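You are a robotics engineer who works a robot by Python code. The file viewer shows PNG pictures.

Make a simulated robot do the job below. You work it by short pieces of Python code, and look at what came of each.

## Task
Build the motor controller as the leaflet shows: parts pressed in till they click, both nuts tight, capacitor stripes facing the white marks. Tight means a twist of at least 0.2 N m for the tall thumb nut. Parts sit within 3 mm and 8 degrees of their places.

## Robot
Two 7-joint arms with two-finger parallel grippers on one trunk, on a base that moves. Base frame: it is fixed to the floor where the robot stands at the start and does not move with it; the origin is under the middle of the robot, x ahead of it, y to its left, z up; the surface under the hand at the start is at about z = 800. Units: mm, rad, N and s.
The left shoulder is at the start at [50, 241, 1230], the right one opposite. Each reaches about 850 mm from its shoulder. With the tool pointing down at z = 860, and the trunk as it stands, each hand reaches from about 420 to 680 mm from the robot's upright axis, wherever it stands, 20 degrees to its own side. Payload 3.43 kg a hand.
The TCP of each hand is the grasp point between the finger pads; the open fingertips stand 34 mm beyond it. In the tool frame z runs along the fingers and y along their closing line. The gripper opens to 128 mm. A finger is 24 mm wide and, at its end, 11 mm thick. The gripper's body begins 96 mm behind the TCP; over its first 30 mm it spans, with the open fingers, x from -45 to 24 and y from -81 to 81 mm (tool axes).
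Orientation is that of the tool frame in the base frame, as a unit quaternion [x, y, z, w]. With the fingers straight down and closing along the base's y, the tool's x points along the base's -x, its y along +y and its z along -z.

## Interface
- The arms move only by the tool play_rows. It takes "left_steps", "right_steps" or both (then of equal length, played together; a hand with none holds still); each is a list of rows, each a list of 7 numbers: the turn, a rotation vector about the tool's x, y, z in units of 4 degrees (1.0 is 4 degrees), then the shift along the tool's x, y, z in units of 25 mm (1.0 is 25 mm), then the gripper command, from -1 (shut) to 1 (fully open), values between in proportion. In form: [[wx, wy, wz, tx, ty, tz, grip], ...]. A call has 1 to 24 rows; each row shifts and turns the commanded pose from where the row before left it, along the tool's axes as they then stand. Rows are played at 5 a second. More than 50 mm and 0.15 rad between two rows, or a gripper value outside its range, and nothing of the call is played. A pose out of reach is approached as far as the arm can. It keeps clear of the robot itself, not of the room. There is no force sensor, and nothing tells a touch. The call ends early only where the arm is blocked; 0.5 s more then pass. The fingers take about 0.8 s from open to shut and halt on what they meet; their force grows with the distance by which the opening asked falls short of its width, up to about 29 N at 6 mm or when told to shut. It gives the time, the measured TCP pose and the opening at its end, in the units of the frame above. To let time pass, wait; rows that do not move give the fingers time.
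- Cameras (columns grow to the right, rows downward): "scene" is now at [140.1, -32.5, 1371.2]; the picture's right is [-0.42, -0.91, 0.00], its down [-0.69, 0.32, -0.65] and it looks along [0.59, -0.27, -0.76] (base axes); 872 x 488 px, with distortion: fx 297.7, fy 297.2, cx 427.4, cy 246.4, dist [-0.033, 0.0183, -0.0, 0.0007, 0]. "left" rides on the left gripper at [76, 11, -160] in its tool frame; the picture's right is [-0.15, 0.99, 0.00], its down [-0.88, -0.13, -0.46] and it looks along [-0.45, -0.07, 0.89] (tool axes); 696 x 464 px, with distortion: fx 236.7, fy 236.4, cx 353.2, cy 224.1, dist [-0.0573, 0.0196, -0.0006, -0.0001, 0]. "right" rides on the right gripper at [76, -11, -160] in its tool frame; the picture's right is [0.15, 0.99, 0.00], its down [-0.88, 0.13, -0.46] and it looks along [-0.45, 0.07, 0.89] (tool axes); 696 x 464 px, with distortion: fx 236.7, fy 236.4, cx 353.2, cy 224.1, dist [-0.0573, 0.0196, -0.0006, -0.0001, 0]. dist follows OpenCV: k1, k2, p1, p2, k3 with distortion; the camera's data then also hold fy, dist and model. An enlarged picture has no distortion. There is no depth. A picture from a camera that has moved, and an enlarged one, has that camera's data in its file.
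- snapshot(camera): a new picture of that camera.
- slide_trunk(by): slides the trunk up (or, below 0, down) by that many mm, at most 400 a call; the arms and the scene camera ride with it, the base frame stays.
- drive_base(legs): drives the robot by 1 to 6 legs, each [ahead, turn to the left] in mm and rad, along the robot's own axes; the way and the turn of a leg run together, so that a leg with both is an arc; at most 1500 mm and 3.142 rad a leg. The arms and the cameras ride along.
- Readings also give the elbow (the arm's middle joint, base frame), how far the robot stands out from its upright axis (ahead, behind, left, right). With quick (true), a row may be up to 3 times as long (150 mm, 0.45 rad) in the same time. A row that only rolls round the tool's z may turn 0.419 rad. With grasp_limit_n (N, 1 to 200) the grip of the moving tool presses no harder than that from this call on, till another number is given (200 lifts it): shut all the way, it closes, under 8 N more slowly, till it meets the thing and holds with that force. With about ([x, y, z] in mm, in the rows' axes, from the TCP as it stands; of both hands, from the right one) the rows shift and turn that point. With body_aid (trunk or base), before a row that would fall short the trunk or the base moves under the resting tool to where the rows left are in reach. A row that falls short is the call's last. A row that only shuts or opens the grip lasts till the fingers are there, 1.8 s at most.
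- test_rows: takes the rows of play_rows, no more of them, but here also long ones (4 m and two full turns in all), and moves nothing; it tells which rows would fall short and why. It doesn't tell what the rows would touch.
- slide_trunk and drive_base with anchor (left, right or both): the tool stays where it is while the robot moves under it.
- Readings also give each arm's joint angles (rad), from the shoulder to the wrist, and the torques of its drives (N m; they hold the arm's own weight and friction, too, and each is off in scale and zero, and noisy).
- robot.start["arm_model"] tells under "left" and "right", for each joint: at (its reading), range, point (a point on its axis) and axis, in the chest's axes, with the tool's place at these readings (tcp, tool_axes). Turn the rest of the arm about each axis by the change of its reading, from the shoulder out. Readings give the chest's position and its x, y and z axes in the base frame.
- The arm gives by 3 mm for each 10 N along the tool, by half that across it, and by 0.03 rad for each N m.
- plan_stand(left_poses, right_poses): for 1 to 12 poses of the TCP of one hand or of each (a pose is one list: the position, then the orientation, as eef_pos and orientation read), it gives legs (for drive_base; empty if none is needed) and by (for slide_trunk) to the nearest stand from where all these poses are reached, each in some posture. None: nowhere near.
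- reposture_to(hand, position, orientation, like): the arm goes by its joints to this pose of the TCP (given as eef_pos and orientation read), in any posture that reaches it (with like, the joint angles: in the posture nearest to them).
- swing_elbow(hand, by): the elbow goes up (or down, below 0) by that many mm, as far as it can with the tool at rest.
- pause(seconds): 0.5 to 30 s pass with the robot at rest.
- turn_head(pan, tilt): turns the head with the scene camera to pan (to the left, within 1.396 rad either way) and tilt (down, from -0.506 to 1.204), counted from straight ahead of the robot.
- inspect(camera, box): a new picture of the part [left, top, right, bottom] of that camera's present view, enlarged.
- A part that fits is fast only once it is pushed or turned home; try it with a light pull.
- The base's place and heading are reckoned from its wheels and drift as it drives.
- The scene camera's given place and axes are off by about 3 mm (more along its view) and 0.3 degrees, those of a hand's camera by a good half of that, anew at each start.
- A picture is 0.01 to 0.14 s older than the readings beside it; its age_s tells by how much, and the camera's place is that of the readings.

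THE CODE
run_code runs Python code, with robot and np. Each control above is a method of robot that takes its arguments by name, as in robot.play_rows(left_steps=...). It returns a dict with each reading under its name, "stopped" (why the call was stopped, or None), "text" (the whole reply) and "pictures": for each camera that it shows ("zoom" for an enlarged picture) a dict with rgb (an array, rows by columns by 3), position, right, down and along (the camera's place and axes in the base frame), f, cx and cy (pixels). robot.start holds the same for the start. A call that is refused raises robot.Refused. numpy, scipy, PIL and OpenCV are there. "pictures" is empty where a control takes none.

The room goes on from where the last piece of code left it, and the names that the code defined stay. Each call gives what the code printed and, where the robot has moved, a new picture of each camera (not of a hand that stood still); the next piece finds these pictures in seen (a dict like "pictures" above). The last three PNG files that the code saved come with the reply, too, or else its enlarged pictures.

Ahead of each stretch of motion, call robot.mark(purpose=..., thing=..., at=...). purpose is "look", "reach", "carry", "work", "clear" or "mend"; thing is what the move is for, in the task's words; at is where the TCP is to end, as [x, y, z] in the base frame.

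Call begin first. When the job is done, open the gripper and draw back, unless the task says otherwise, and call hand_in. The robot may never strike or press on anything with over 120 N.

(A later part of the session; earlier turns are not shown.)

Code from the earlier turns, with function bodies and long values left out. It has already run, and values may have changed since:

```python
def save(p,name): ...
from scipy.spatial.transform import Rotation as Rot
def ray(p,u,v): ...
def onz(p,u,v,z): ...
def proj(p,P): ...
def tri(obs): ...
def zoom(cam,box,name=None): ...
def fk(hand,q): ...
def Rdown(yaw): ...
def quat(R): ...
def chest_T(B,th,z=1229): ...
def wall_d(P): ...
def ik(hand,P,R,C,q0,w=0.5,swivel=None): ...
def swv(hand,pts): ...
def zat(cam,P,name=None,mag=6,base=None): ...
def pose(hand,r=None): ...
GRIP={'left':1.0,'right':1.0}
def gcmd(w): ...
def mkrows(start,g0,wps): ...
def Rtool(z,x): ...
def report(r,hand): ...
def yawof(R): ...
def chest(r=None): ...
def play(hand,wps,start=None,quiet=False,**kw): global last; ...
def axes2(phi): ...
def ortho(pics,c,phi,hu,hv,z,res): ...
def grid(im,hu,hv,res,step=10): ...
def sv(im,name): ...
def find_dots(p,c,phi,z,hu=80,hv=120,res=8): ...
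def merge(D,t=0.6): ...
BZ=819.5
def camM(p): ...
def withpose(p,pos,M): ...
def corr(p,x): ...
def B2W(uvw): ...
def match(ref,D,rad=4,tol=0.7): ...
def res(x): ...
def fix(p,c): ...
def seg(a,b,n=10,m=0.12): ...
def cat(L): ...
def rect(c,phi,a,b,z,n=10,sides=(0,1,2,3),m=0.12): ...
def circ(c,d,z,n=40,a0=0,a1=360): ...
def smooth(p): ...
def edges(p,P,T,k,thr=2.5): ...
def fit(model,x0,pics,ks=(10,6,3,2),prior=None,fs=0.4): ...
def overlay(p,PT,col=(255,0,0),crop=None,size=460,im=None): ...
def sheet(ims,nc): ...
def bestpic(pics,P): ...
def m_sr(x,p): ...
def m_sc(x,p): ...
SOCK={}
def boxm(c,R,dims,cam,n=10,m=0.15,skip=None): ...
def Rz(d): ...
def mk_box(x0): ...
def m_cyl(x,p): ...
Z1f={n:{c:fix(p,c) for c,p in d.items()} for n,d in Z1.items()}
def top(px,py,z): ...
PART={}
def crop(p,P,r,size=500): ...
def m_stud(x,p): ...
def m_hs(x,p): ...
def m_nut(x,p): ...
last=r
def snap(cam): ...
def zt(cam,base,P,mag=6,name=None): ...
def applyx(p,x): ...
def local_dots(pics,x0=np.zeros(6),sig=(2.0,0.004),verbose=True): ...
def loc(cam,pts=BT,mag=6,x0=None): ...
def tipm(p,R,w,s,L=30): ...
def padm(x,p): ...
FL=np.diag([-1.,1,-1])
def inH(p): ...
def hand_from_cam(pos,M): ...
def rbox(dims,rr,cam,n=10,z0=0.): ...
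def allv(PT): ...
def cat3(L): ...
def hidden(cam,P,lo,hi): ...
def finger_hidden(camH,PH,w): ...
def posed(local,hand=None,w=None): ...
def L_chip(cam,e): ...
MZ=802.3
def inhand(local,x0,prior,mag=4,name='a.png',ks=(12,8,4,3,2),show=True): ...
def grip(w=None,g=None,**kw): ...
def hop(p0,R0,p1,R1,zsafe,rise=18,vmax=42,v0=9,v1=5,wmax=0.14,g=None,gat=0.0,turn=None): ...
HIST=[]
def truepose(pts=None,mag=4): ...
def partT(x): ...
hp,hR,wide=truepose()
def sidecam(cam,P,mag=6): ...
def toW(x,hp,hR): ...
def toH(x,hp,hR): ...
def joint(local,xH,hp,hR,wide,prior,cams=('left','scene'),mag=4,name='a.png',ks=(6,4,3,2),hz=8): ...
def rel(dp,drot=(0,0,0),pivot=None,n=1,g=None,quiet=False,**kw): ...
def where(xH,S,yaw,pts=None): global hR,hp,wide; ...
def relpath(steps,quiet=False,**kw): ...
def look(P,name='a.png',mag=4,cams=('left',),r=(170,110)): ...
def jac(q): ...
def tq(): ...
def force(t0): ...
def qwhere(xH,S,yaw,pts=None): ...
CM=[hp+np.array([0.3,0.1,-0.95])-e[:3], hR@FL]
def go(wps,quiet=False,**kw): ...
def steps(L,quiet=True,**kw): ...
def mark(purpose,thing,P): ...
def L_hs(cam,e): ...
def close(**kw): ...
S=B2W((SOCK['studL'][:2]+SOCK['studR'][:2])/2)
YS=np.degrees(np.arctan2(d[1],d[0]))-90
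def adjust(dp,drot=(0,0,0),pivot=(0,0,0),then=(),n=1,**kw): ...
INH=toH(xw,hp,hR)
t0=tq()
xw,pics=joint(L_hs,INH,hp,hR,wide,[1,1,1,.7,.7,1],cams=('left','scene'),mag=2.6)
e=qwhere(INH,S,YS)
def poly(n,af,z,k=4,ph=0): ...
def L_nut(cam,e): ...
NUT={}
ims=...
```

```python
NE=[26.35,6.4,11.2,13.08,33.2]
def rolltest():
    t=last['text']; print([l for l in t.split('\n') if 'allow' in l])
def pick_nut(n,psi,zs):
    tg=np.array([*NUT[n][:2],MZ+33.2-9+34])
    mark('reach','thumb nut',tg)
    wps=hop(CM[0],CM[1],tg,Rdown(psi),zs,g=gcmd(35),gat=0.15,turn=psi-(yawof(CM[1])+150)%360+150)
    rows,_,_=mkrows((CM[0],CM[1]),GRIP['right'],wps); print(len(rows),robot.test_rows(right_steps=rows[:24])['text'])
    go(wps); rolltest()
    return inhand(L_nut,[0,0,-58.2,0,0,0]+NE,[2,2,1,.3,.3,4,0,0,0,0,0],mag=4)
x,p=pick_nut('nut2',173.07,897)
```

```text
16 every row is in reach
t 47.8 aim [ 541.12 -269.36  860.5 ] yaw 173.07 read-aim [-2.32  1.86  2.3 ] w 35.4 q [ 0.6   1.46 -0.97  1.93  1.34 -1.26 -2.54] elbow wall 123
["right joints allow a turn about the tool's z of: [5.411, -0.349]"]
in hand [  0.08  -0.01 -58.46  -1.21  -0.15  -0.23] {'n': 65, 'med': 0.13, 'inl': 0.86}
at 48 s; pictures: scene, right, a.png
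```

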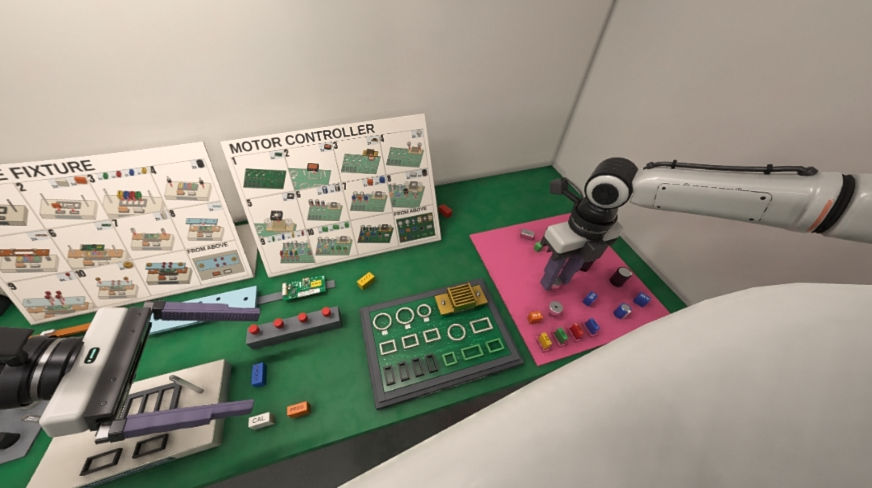

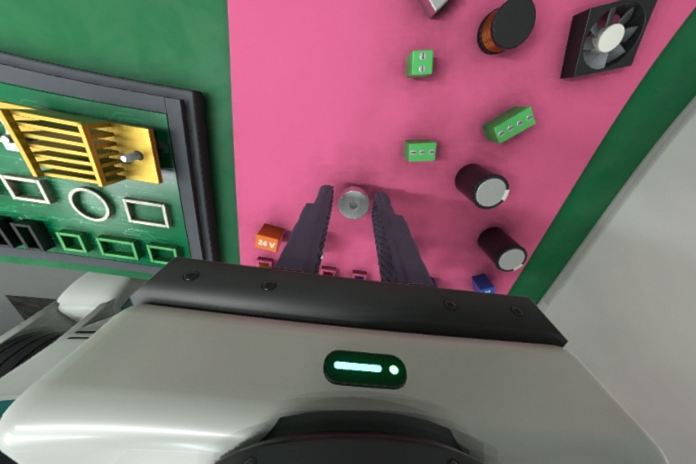

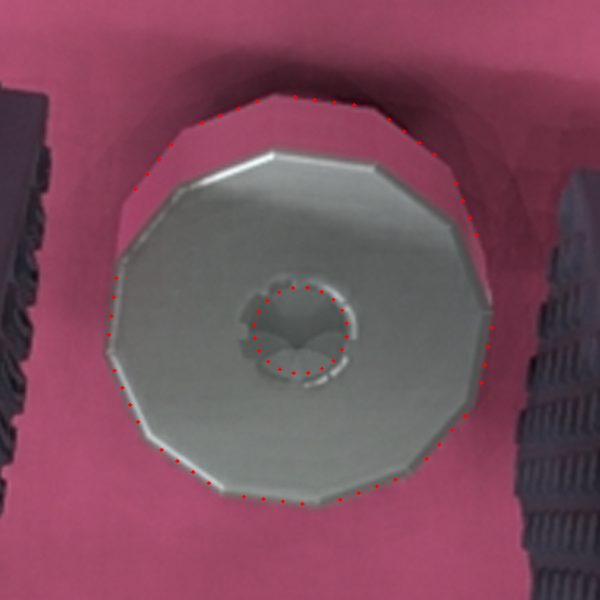

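```python
close()
INH,p=inhand(L_nut,[0,0,-58.4,0,0,0]+NE,[1,1,1,.02,.02,4,0,0,0,0,0],mag=4,show=False)
SL=B2W(SOCK['studL'][:2]); SR=B2W(SOCK['studR'][:2])
def carry_nut(Sx,psi,zs):
    tg=Sx+[0,0,33]-Rz(psi)@INH[:3]
    mark('carry','thumb nut',tg-[0,0,4])
    wps=hop(CM[0],CM[1],tg,Rdown(psi),zs,rise=12)
    rows,_,_=mkrows((CM[0],CM[1]),GRIP['right'],wps); t=robot.test_rows(right_steps=rows[:24])['text']; print(len(rows),t)
    if 'every row' not in t: return
    go(wps); rolltest()
    e=where(INH,Sx,0,PALL)
    return joint(L_nut,INH,hp,hR,wide,[1,1,1,.7,.7,2],cams=('left','scene'),mag=4,hz=18)
PALL=[B2W(uv) for uv in ((20,-50),(-35,-55),(20,5),(-35,10),(20,70),(-35,75),(55,20),(55,80))]
xw,pics=carry_nut(SL,215,921); print(xw[:3]-SL)
```

```text
grip 24.2
in hand [  0.34   0.01 -57.87  -0.    -0.    -9.17] {'n': 54, 'med': 0.29, 'inl': 0.76}
12 every row is in reach
t 51.3 aim [592.1  -21.98 910.37] yaw -145.00 read-aim [-1.1   1.28  0.93] w 24.2 q [ 0.99  0.77 -1.15  2.    1.2  -1.73 -2.64] elbow wall 249
["right joints allow a turn about the tool's z of: [5.76, -0.349]"]
dots 68 true-read [ 2.13 -0.7  -1.63] [ 0.02  0.15 -0.02] | true-given cam [ 1.71 -0.94  1.26] [ 0.14  0.05 -0.1 ]
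part-socket [   0.76    0.58   32.3    -0.01    0.26 -154.49]
joint [ 592.56  -21.65  851.7    -0.21   -0.09 -154.51] {'n': 98, 'med': 0.27, 'inl': 0.8} inH [  0.38   0.02 -57.98   0.37   0.18  -9.19]
[ 0.74  0.54 32.2 ]
at 51 s; pictures: scene, right, a.png
```

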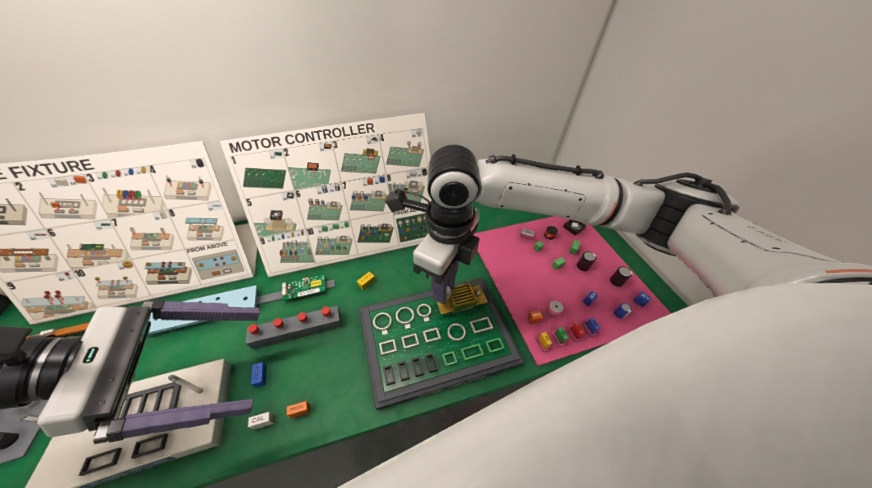

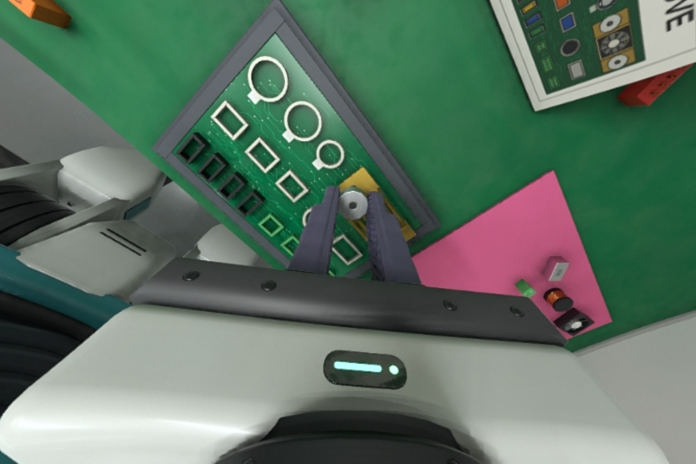

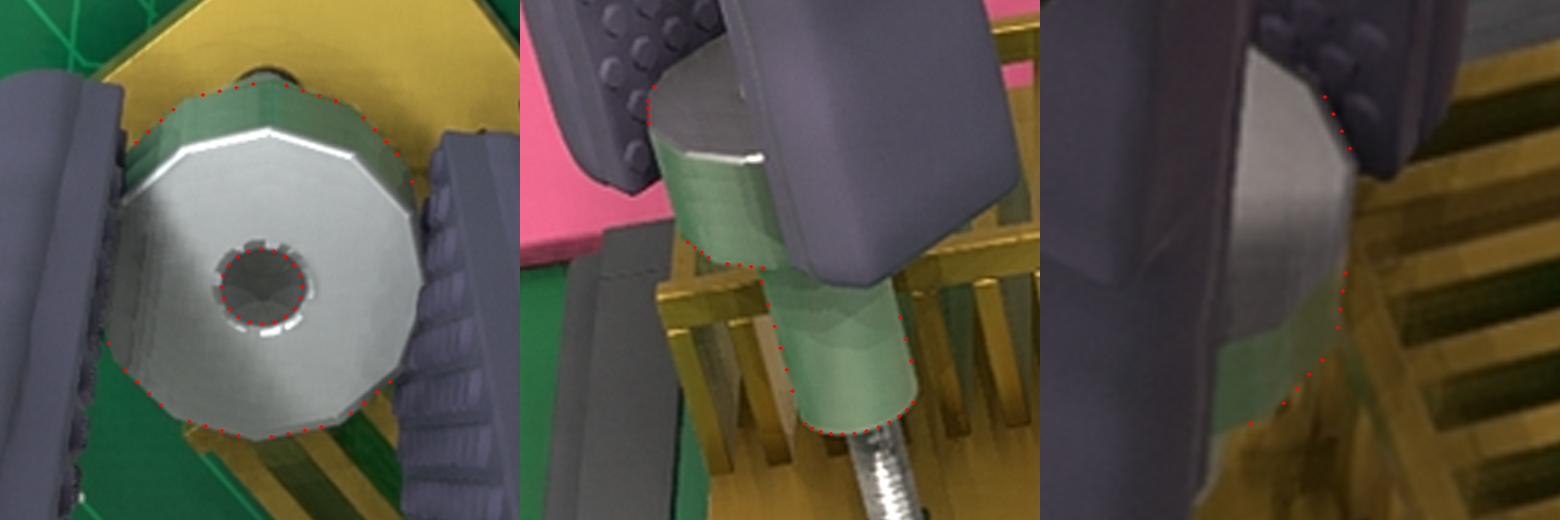

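```python
INH=toH(xw,hp,hR); e=np.r_[xw[:3]-SL]; t0=tq(); cz=e[2]
adjust([-e[0],-e[1],-1.2],then=[(0,0,-1.2)]); cz-=2.4
e=qwhere(INH,SL,0,PALL); print(cz,e,force(t0))
adjust([-e[0]*.7,-e[1]*.7,-1.2],then=[(0,0,-2.3)]); cz-=3.5
e=qwhere(INH,SL,0,PALL); print(cz,e,force(t0))
look(SL+[0,0,35],cams=('left','scene'),r=(170,130))
```

```text
29.795758795537814 [  -0.19    0.14   30.47   -0.18   -0.14 -154.58] [-0.08 -0.21 -0.2 ]
26.295758795537814 [  -0.28    0.03   26.34   -0.18   -0.12 -154.55] [-0.43 -0.43  0.69]
at 53 s; pictures: scene, right, a.png
```

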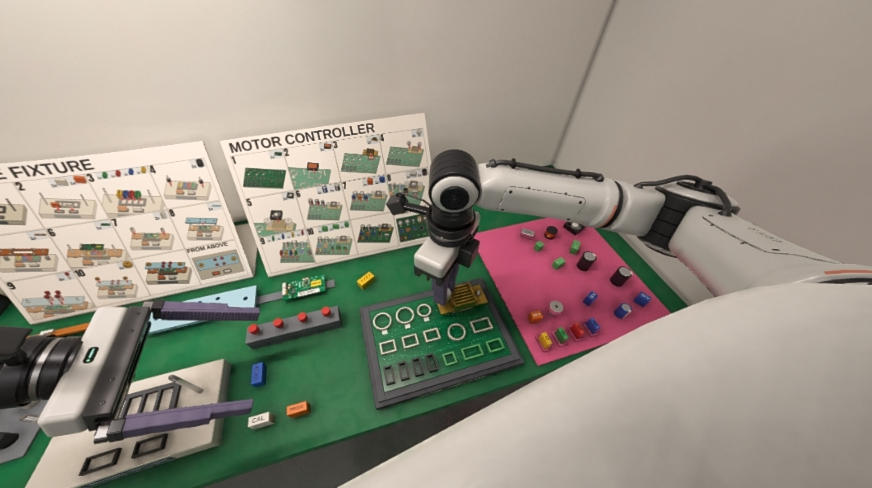

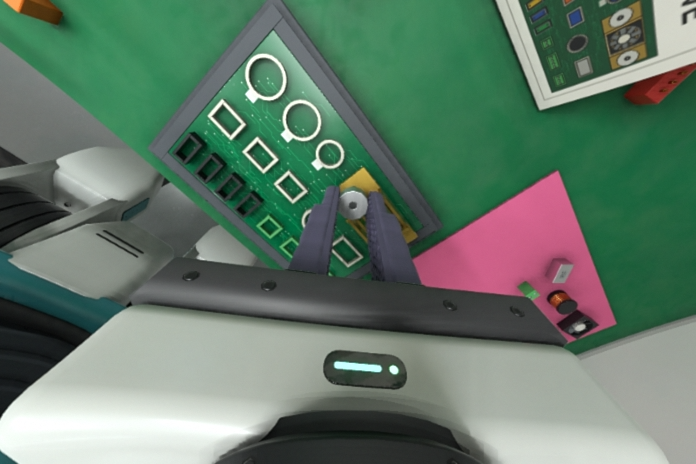

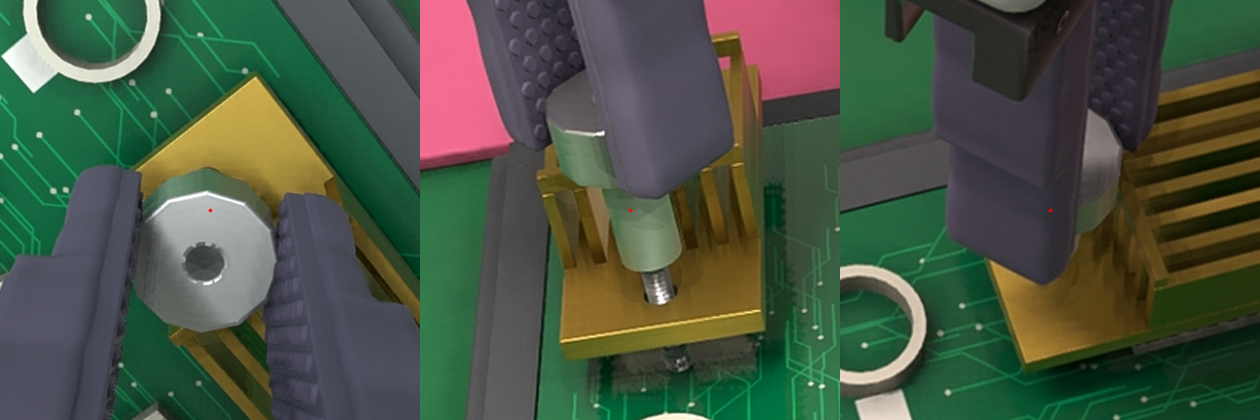

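```python
for k in range(3):
    steps([(0.1 if k==0 else 0,0,-3)]); cz-=3
    e=qwhere(INH,SL,0,PALL); print(cz,e,force(t0))
    if e[2]-cz>1.3: break
look(SL+[0,0,30],cams=('left',),r=(170,130))
```

```text
23.295758795537814 [  -0.34   -0.45   24.15   -0.18   -0.12 -154.58] [ 0.28  0.03 -1.23]
20.295758795537814 [   0.02   -0.07   20.84   -0.3    -0.08 -154.56] [ 1.24  2.37 -0.88]
17.295758795537814 [   0.01   -0.06   20.84   -0.3    -0.1  -154.59] [ 2.11  3.44 -7.13]
at 55 s; pictures: scene, right, a.png
```

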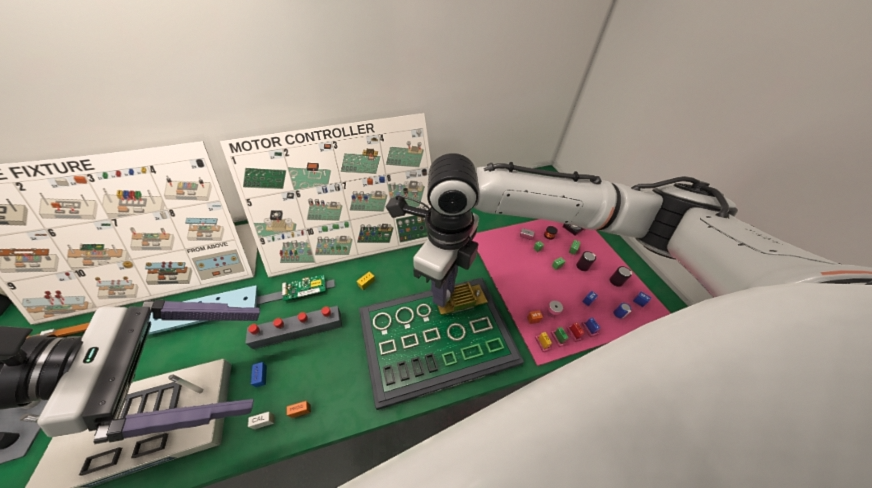

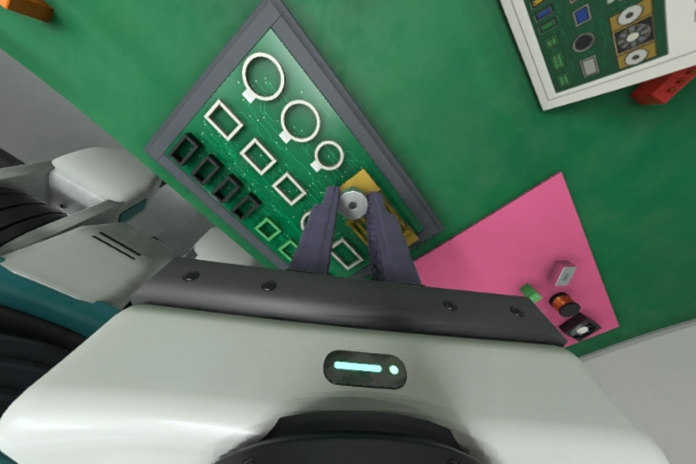

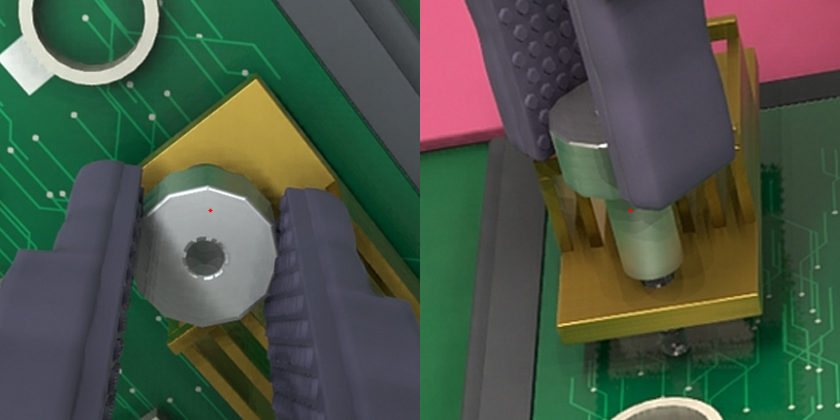

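```python
def roll(deg,step=23.5,g=None,**kw):
    """turn about the tool's z only; deg>0 is clockwise seen from above"""
    global last
    n=int(np.ceil(abs(deg)/step)); gg=GRIP['right'] if g is None else g
    r=robot.play_rows(right_steps=[[0,0,deg/n/4,0,0,0,gg]]*n,**kw); last=r; GRIP['right']=gg
    if r['stopped']: print('STOPPED',r['stopped'],r['text'])
    CM[1]=CM[1]@Rz(deg); return r
def nutstate(Sx):
    e=qwhere(INH,Sx,0,PALL); yh=np.degrees(np.arctan2(hR[1,0],hR[0,0]))
    print('t',last['time_s'],'nut',e[:5],'hand yaw %.2f aim %.2f'%(yh,yawof(CM[1])),'q7',last['right_joint angles'][6],'tq',tq(),'w',last['right_grip_width'],'dots',HIST[-1]['n']); return e
mark('work','thumb nut',CM[0])
roll(120); e=nutstate(SL)
x,p=inhand(L_nut,INH,[1,1,1,.02,.02,6,0,0,0,0,0],mag=4,show=False)
look(SL+[0,0,30],cams=('left',),r=(170,130))
```

```text
t 56.5 nut [-0.05  0.06 20.42 -0.09  0.33] hand yaw 94.71 aim 95.00 q7 -0.595 tq [ 7.91  0.1   4.49  2.1  -0.21  1.17  0.04] w 24.2 dots 38
in hand [  1.22   0.23 -60.73   0.37   0.18  -8.32] {'n': 49, 'med': 0.29, 'inl': 0.67}
at 56 s; pictures: scene, right, a.png
```

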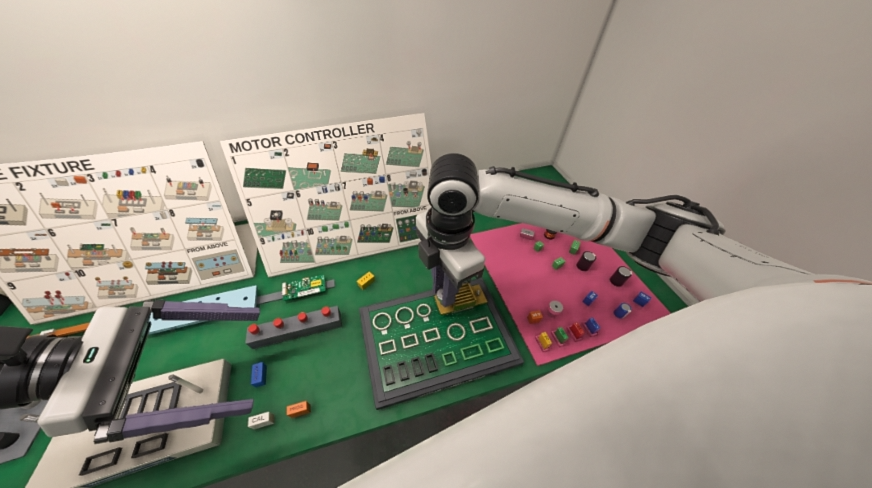

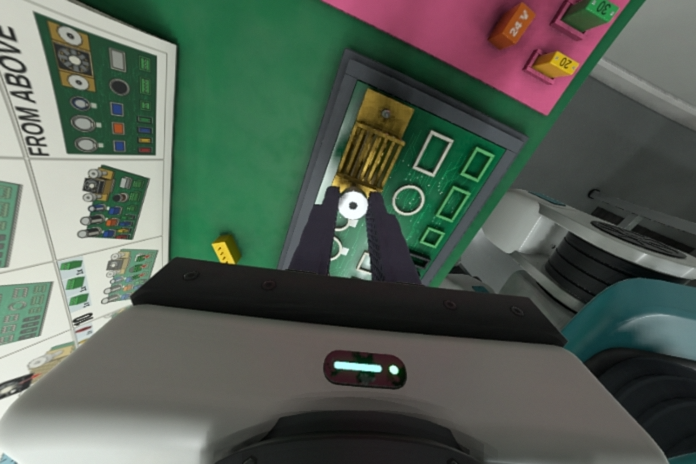

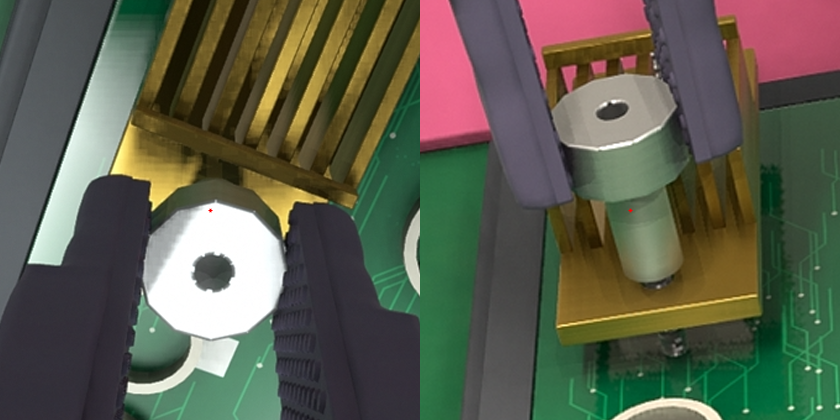

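```python
roll(197); e=nutstate(SL)
def rewind(deg,dz=0,dxy=(0,0)):
    steps([(0,0,0,gcmd(34))])
    roll(-deg)
    if dz or any(dxy): steps([(dxy[0],dxy[1],dz)])
    e=qwhere(INH,Sx,0,PALL); print('free',e[:5])
    return e
Sx=SL
e0=e.copy()
steps([(0,0,e[2]-cz,gcmd(34))]); cz=e[2]
print(last['right_grip_width'])
roll(-320.8); e=nutstate(SL)
look(SL+[0,0,30],cams=('left',),r=(170,130))
```

```text
t 58.7 nut [-0.01  0.05 19.84  0.04  0.02] hand yaw -101.99 aim -102.00 q7 2.806 tq [ 8.34  1.66  4.76  2.83 -0.32  0.52  0.04] w 24.2 dots 79
34.5
t 63.4 nut [-0.64 -0.56 19.43 -0.47  0.04] hand yaw -141.54 aim -141.20 q7 -2.651 tq [ 9.98  0.9   6.    1.63 -0.04  0.02 -0.04] w 34.5 dots 70
at 63 s; pictures: scene, right, a.png
```

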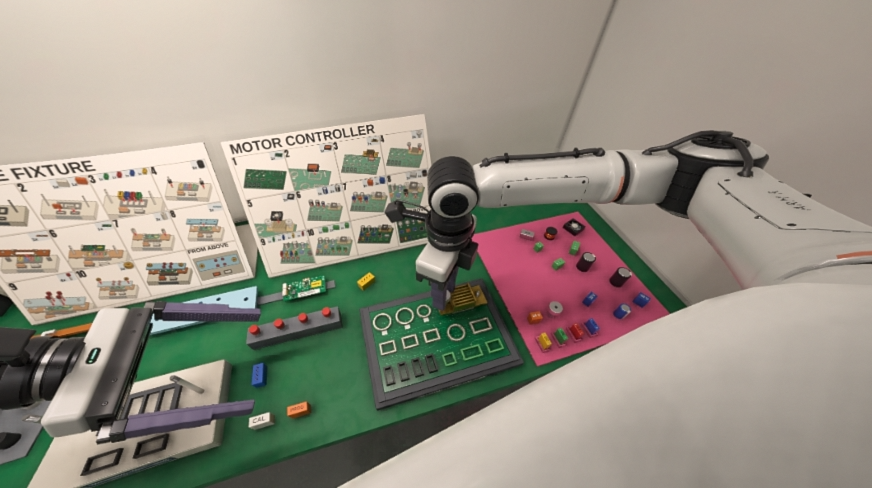

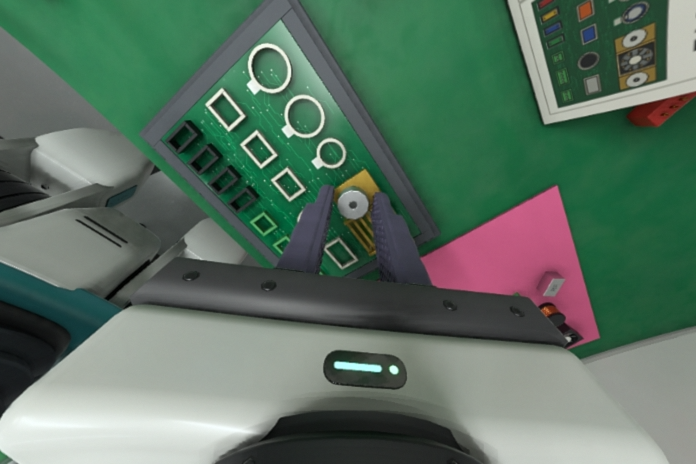

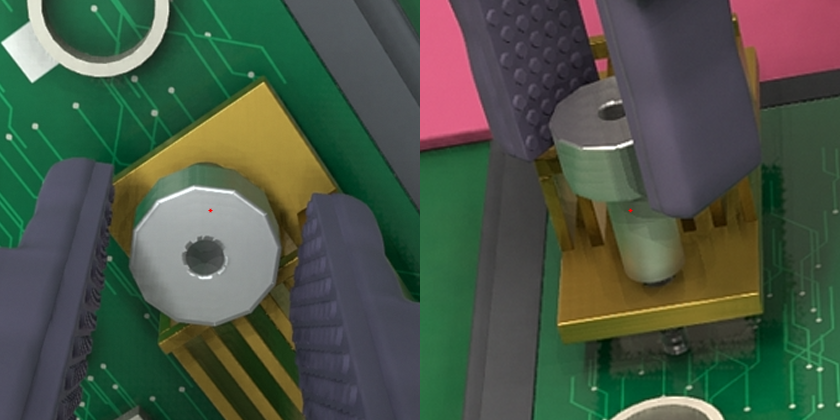

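```python
def nutmeas(Sx,z0,show=True):
    global hp,hR
    yh=np.degrees(np.arctan2(hR[1,0],hR[0,0])); c=Sx+[0,0,30]
    pics=[sidecam('left',c),sidecam('scene',c)]
    def Ln(cam,e):
        a=np.degrees(np.arctan2(cam[1],cam[0]))
        return cat3([allv(circ([0,0],26.5,33.1,30,a+100,a+260)),allv(circ([0,0],6.4,33.0,16)),allv(circ([0,0],26.5,22.1,20,a-70,a+70))])
    m=posed(Ln,hand=(hp,hR),w=last['right_grip_width'])
    x,i=fit(m,[*Sx[:2],BZ+z0,0,0,0],pics,ks=(5,3,2),prior=[.05,.05,2,0,0,0])
    m2=posed(L_hs,hand=(hp,hR),w=last['right_grip_width']); global HSX
    HSX,i2=fit(m2,HSX,pics,ks=(4,3,2),prior=[1,1,1,1,1,1])
    print('nut z %.2f'%(x[2]-BZ),i,'| heat sink',HSX[:3]-S_HS,HSX[3:5],'%.2f'%(HSX[5]-YS),i2)
    if show: sv(sheet([overlay(p,cat([m(x,p),m2(HSX,p)]),size=480) for p in pics],2),'a.png')
    return x[2]-BZ
S_HS=S.copy(); HSX=np.array([*(S_HS+[0.1,-0.3,11.8]),0,0,YS])
zn=nutmeas(SL,19.85)
INH[:2]=0; INH[3:5]=0; INH[2]=-57.57
steps([(0.3,0.3,-0.5,-1)]); steps([(0,0,0,-1)]); print(last['right_grip_width'])
roll(310); e=nutstate(SL); zn=nutmeas(SL,e[2])
steps([(0,0,0,gcmd(34))]); roll(-300)
steps([(0,0,-0.9,-1)]); steps([(0,0,0,-1)]); e=nutstate(SL)
roll(300); e=nutstate(SL); zn=nutmeas(SL,e[2])
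```

```text
nut z 20.10 {'n': 48, 'med': 0.17, 'inl': 0.92} | heat sink [ 0.04 -0.59 11.5 ] [-0.1   0.03] -0.13 {'n': 129, 'med': 0.15, 'inl': 0.87}
24.7
t 68.2 nut [-0.02 -0.33 18.95 -0.09  0.34] hand yaw -91.36 aim -91.20 q7 2.634 tq [11.92  1.23  7.16  4.29 -0.23  0.61  0.02] w 24.3 dots 77
nut z 19.05 {'n': 68, 'med': 0.24, 'inl': 0.88} | heat sink [-0.04 -0.54 11.6 ] [-0.18  0.09] -0.21 {'n': 159, 'med': 0.16, 'inl': 0.9}
t 73.6 nut [-0.55 -0.47 19.21 -0.3   0.43] hand yaw -151.59 aim -151.20 q7 -2.475 tq [10.2   1.13  6.11  1.81 -0.05  0.1   0.  ] w 25.9 dots 72
t 76.8 nut [-0.12 -0.56 18.42 -0.21  0.53] hand yaw -91.30 aim -91.20 q7 2.635 tq [10.29  1.04  5.45  2.87 -0.15  0.41  0.05] w 25.8 dots 77
nut z 18.17 {'n': 75, 'med': 0.22, 'inl': 0.96} | heat sink [ 0.01 -0.58 11.55] [-0.21  0.06] -0.22 {'n': 154, 'med': 0.16, 'inl': 0.88}
at 77 s; pictures: scene, right, a.png
```

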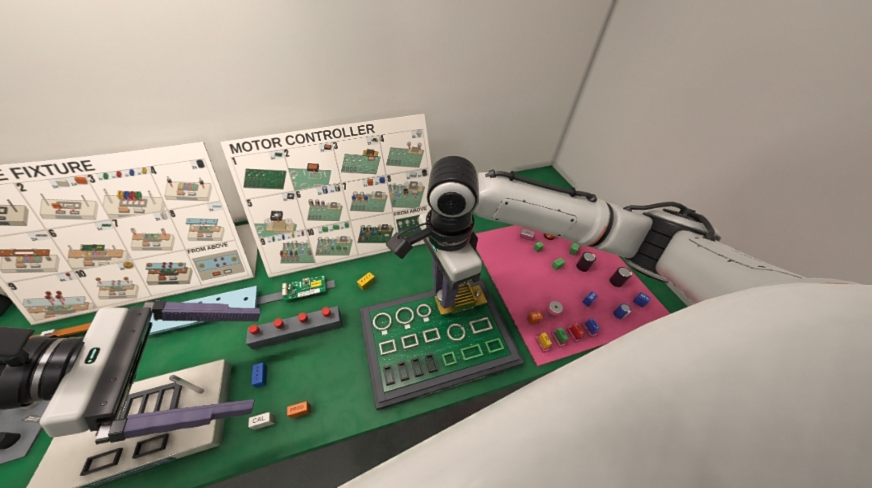

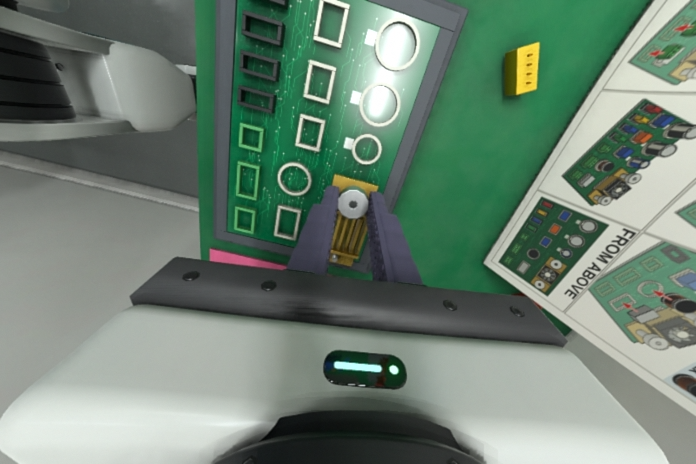

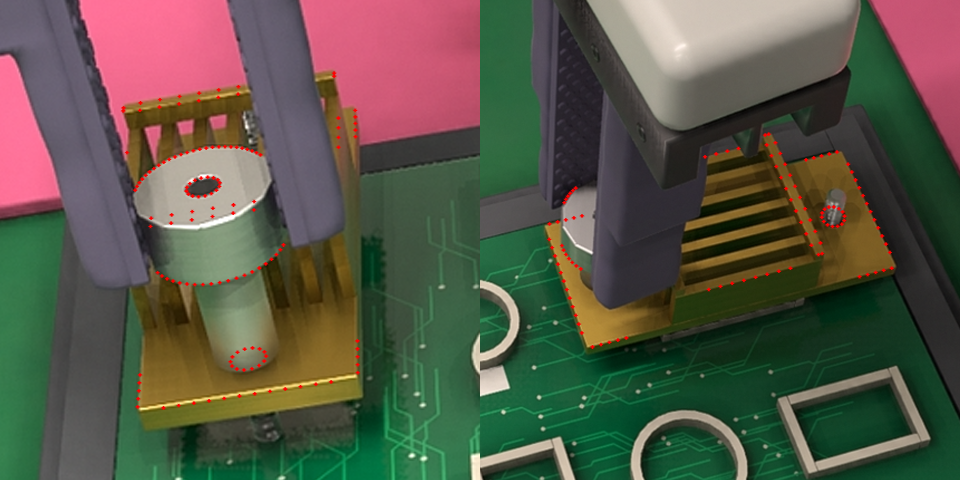

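```python
steps([(0,0,0,gcmd(34))]); roll(-300)
steps([(0.2,0.4,-0.9,-1)]); steps([(0,0,0,-1)]); e=nutstate(SL)
roll(312); e=nutstate(SL); zn=nutmeas(SL,17.3)
```

```text
t 81.6 nut [-0.12 -0.06 17.89 -0.12  0.67] hand yaw -151.54 aim -151.20 q7 -2.48 tq [10.12  1.09  6.    1.92 -0.02  0.15 -0.01] w 25.7 dots 71
t 85.0 nut [-0.01  0.1  17.2  -0.23  0.42] hand yaw -103.34 aim -103.20 q7 2.838 tq [11.    2.35  6.08  3.8  -0.14  0.09  0.05] w 25.6 dots 80
nut z 17.34 {'n': 59, 'med': 0.22, 'inl': 0.9} | heat sink [-0.02 -0.52 11.62] [-0.16  0.05] -0.18 {'n': 138, 'med': 0.15, 'inl': 0.91}
at 85 s; pictures: scene, right, a.png
```

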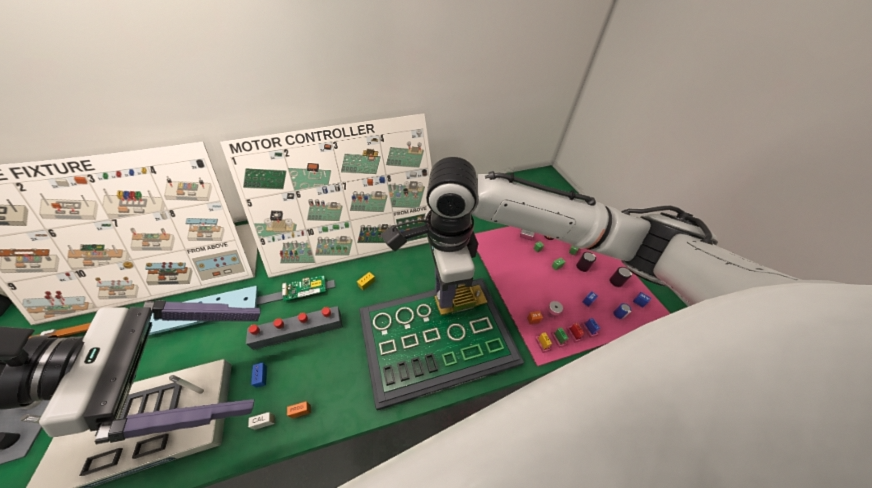

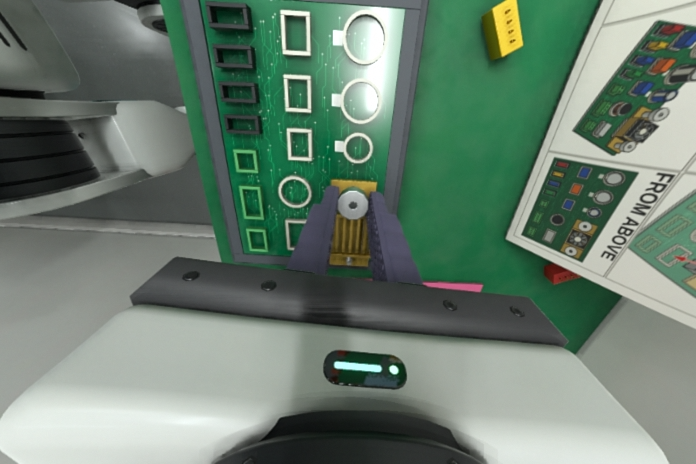

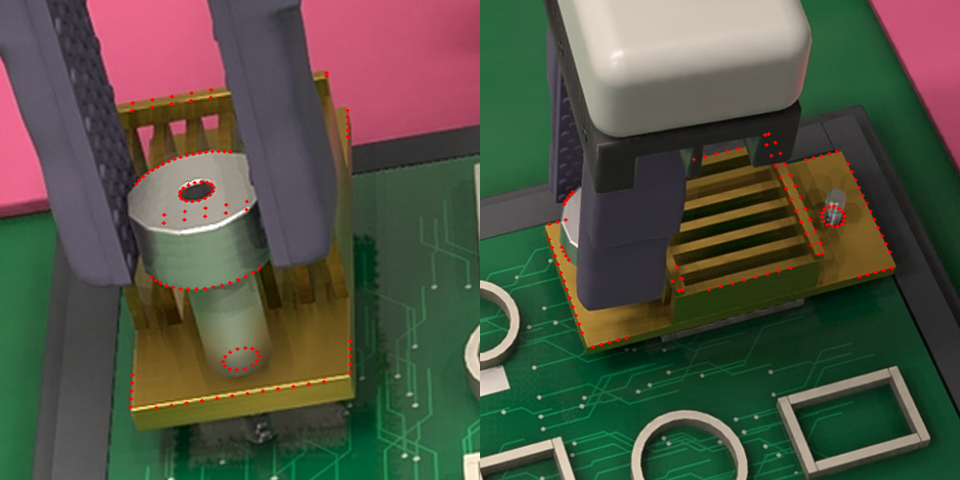

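```python
steps([(0,0,0,gcmd(34))]); roll(-300)
steps([(0,0,-0.4,-1)],grasp_limit_n=18); steps([(0,0,0,-1)]); e=nutstate(SL)
tot=0
for a in (94,47,47,47,47):
    roll(a); tot+=a; print(tot,'q7',last['right_joint angles'][6],'tq7',tq()[6],'w',last['right_grip_width'])
    zn=nutmeas(SL,17.0) if qwhere(INH,SL,0,PALL) is not None else 0
    if tq()[6]>0.15 or abs(HSX[3])>0.5: break
e=nutstate(SL)
```

```text
t 90.0 nut [ 0.32 -0.07 17.11 -0.26  0.42] hand yaw -163.23 aim -163.20 q7 -2.274 tq [10.17  1.28  6.17  1.97 -0.03  0.16 -0.02] w 24.5 dots 64
94 q7 -0.66 tq7 0.0 w 24.5
nut z 17.09 {'n': 70, 'med': 0.26, 'inl': 0.84} | heat sink [-0.05 -0.48 11.62] [-0.15  0.05] -0.21 {'n': 132, 'med': 0.18, 'inl': 0.86}
141 q7 0.157 tq7 0.05 w 24.5
Traceback (most recent call last):
  File "code59", line 7, in <module>
    zn=nutmeas(SL,17.0) if qwhere(INH,SL,0,PALL) is not None else 0
       ~~~~~~~^^^^^^^^^
  File "code57", line 10, in nutmeas
    x,i=fit(m,[*Sx[:2],BZ+z0,0,0,0],pics,ks=(5,3,2),prior=[.05,.05,2,0,0,0])
        ~~~^^^^^^^^^^^^^^^^^^^^^^^^^^^^^^^^^^^^^^^^^^^^^^^^^^^^^^^^^^^^^^^^^
  File "code21", line 40, in fit
    E=[edges(p,*model(x,p),k) for p in pics]
       ~~~~~^^^^^^^^^^^^^^^^^
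  File "code21", line 28, in edges
    prof=prof+cv2.remap(im,X[...,0].astype(np.float32),X[...,1].astype(np.float32),cv2.INTER_LINEAR,borderMode=cv2.BORDER_REPLICATE)/3
              ~~~~~~~~~^^^^^^^^^^^^^^^^^^^^^^^^^^^^^^^^^^^^^^^^^^^^^^^^^^^^^^^^^^^^^^^^^^^^^^^^^^^^^^^^^^^^^^^^^^^^^^^^^^^^^^^^^^^^^
cv2.error: OpenCV(4.12.0) /io/opencv/modules/imgproc/src/imgwarp.cpp:1703: error: (-215:Assertion failed) !_map1.empty() in function 'remap'
at 93 s; pictures: scene, right, a.png
```

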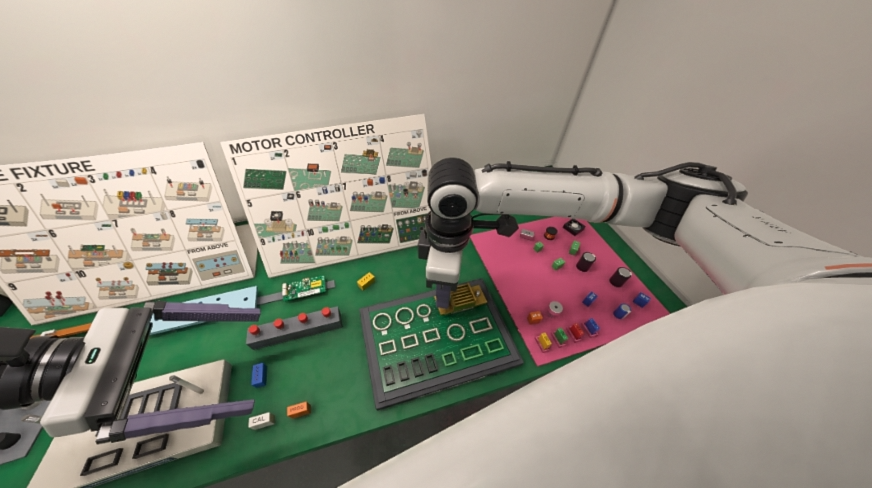

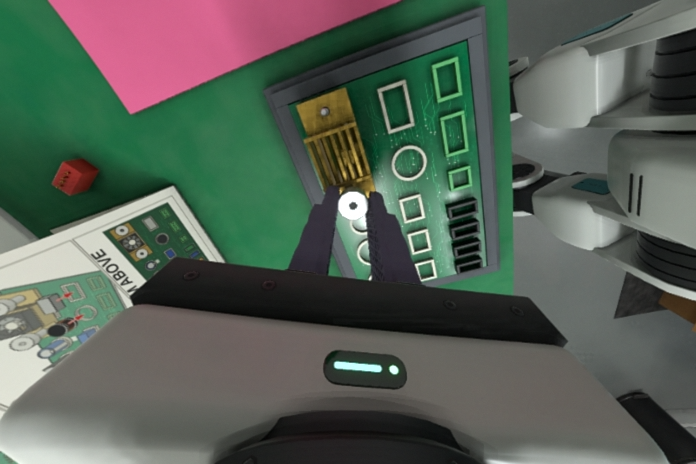

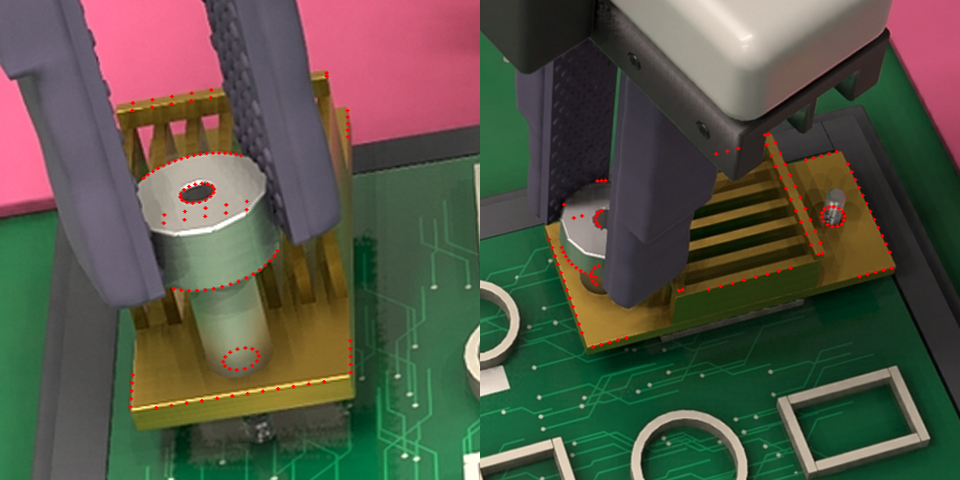

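```python
_fit0=fit
def fit(model,x0,pics,**kw):
    pics=[p for p in pics if len(model(np.array(x0,float),p)[0])>1]
    return _fit0(model,x0,pics,**kw)
for a in (47,47,47):
    roll(a); tot+=a; print(tot,'q7',last['right_joint angles'][6],'tq7',tq()[6],'w',last['right_grip_width'])
    qwhere(INH,SL,0,PALL); zn=nutmeas(SL,16.9)
    if tq()[6]>0.15 or abs(HSX[3])>0.5: break
e=nutstate(SL)
```

```text
188 q7 0.953 tq7 -0.06 w 24.5
nut z 16.80 {'n': 31, 'med': 0.28, 'inl': 0.84} | heat sink [-0.05 -0.48 11.54] [-0.15  0.15] -0.21 {'n': 148, 'med': 0.19, 'inl': 0.9}
235 q7 1.751 tq7 -0.06 w 24.5
nut z 16.86 {'n': 67, 'med': 0.25, 'inl': 0.96} | heat sink [-0.01 -0.49 11.64] [-0.6   0.18] -0.15 {'n': 133, 'med': 0.19, 'inl': 0.85}
t 94.1 nut [-0.42  0.31 16.52 -0.18  0.35] hand yaw -38.38 aim -38.20 q7 1.751 tq [11.88  2.2   7.72  3.36 -0.1   0.29 -0.06] w 24.5 dots 80
at 94 s; pictures: scene, right, a.png
```

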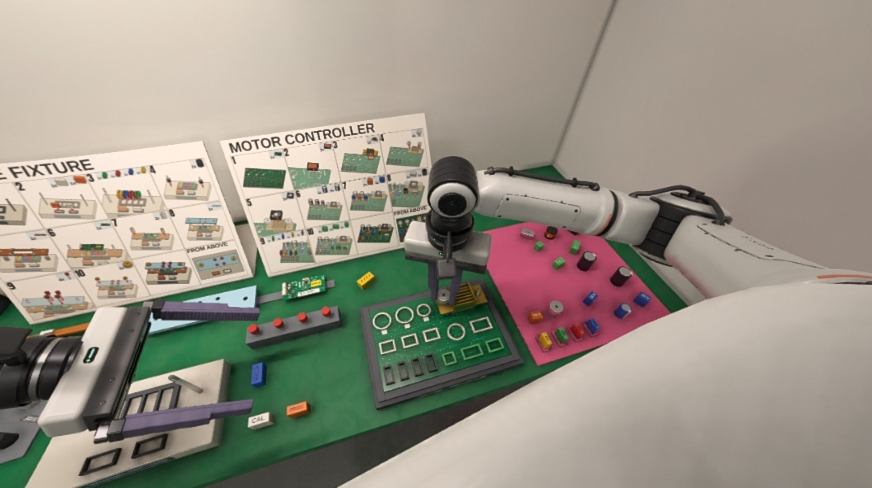

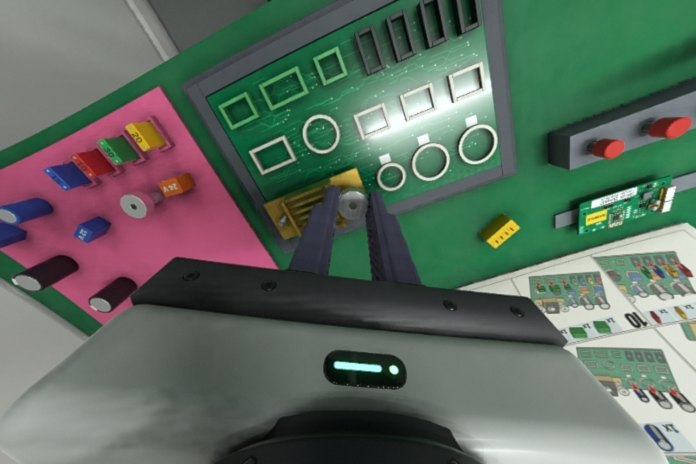

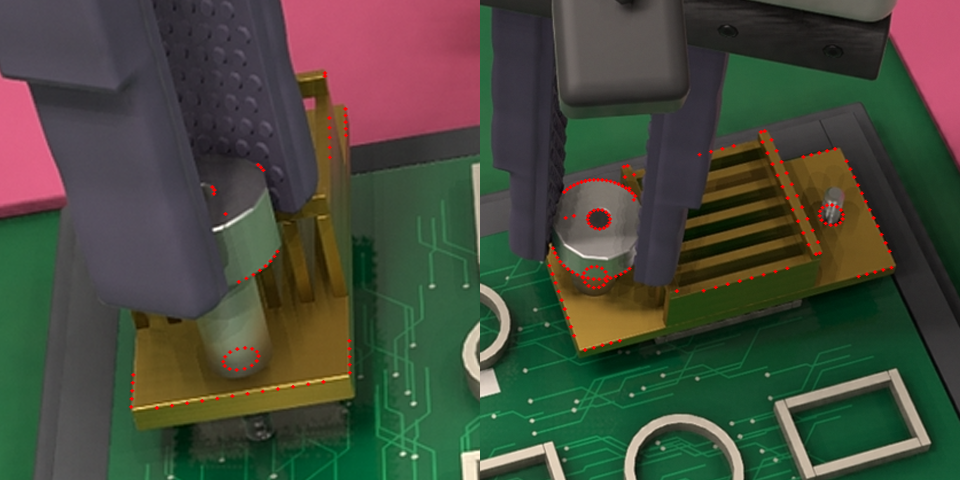

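```python
for a in (23,23,15):
    roll(a); tot+=a; print(tot,'q7',last['right_joint angles'][6],'tq7',tq()[6],'w',last['right_grip_width'])
    qwhere(INH,SL,0,PALL); zn=nutmeas(SL,16.7)
    if tq()[6]>0.25 or abs(HSX[3])>1.1: break
e=nutstate(SL)
```

```text
258 q7 2.143 tq7 0.03 w 24.5
nut z 16.69 {'n': 77, 'med': 0.22, 'inl': 0.92} | heat sink [-0.12 -0.43 11.92] [-1.01  0.28] -0.17 {'n': 132, 'med': 0.21, 'inl': 0.87}
281 q7 2.522 tq7 -0.05 w 24.5
nut z 16.62 {'n': 67, 'med': 0.23, 'inl': 0.91} | heat sink [-0.11 -0.42 12.08] [-1.27  0.27] -0.12 {'n': 139, 'med': 0.18, 'inl': 0.88}
t 95.3 nut [-0.17  0.51 16.49  0.04  0.53] hand yaw -84.34 aim -84.20 q7 2.522 tq [11.84  2.75  7.56  3.92 -0.31  0.15 -0.05] w 24.5 dots 75
at 95 s; pictures: scene, right, a.png
```

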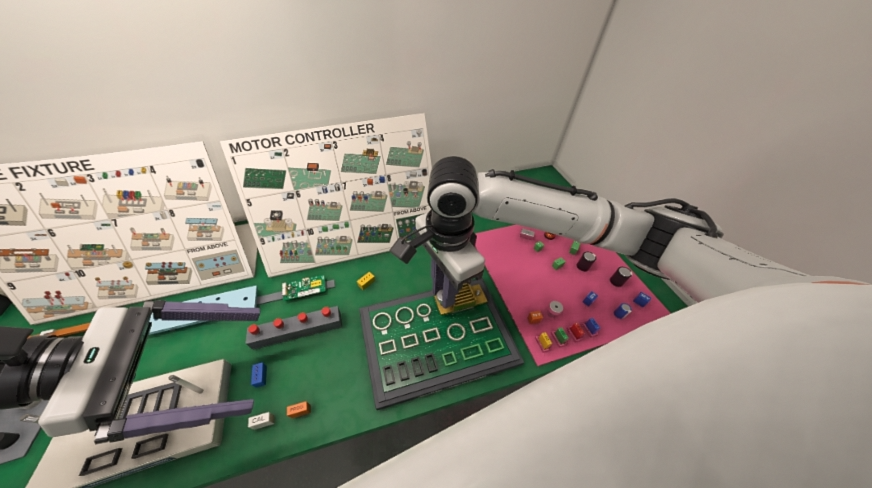

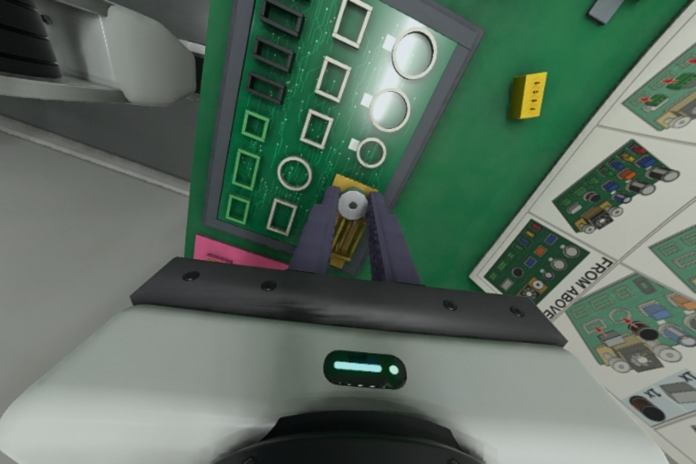

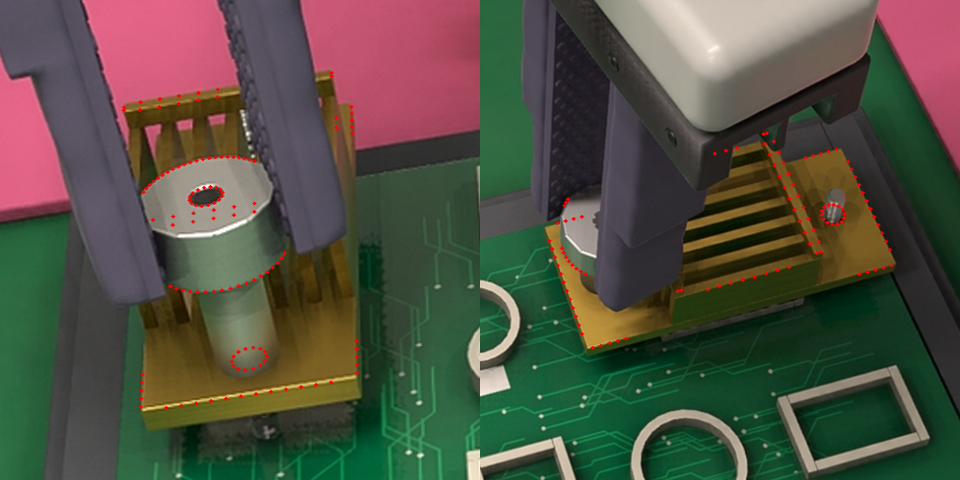

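```python
YN1=yawof(CM[1]); ZN1=CM[0].copy()
xn,pn=inhand(L_nut,[0,0,-57.6,0,0,-9]+NE,[.5,.5,.1,.02,.02,15,0,0,0,0,0],mag=4,show=False); NUTL_YAW=YN1+xn[5]
mark('clear','thumb nut',CM[0]+[0,0,20])
steps([(0,0,0,gcmd(35))],grasp_limit_n=200)
def pick_nut(n,psi,zs,turn):
    tg=np.array([*NUT[n][:2],MZ+33.2-9+34])
    mark('reach','thumb nut',tg)
    wps=hop(CM[0],CM[1],tg,Rdown(psi),zs,rise=12,turn=turn,wmax=0.146)
    rows,_,_=mkrows((CM[0],CM[1]),GRIP['right'],wps); t=robot.test_rows(right_steps=rows[:24])['text']; print(len(rows),t)
    go(wps); rolltest()
    return inhand(L_nut,[0,0,-58.2,0,0,0]+NE,[2,2,.3,.02,.02,4,0,0,0,0,0],mag=4)
x,p=pick_nut('nut1',90.2,909,174)
```

```text
in hand [ -0.23  -0.21 -55.58  -0.    -0.   -20.69] {'n': 52, 'med': 0.23, 'inl': 0.77}
25 every row is in reach
t 102.6 aim [ 490.06 -228.44  860.5 ] yaw 90.20 read-aim [-2.66  1.54  1.8 ] w 35.4 q [ 0.65  1.55 -1.13  2.17  1.28 -1.19 -0.9 ] elbow wall 119
["right joints allow a turn about the tool's z of: [3.84, -2.094]"]
in hand [  0.32  -0.8  -60.38   0.    -0.     0.48] {'n': 57, 'med': 0.65, 'inl': 0.54}
at 103 s; pictures: scene, right, a.png
```

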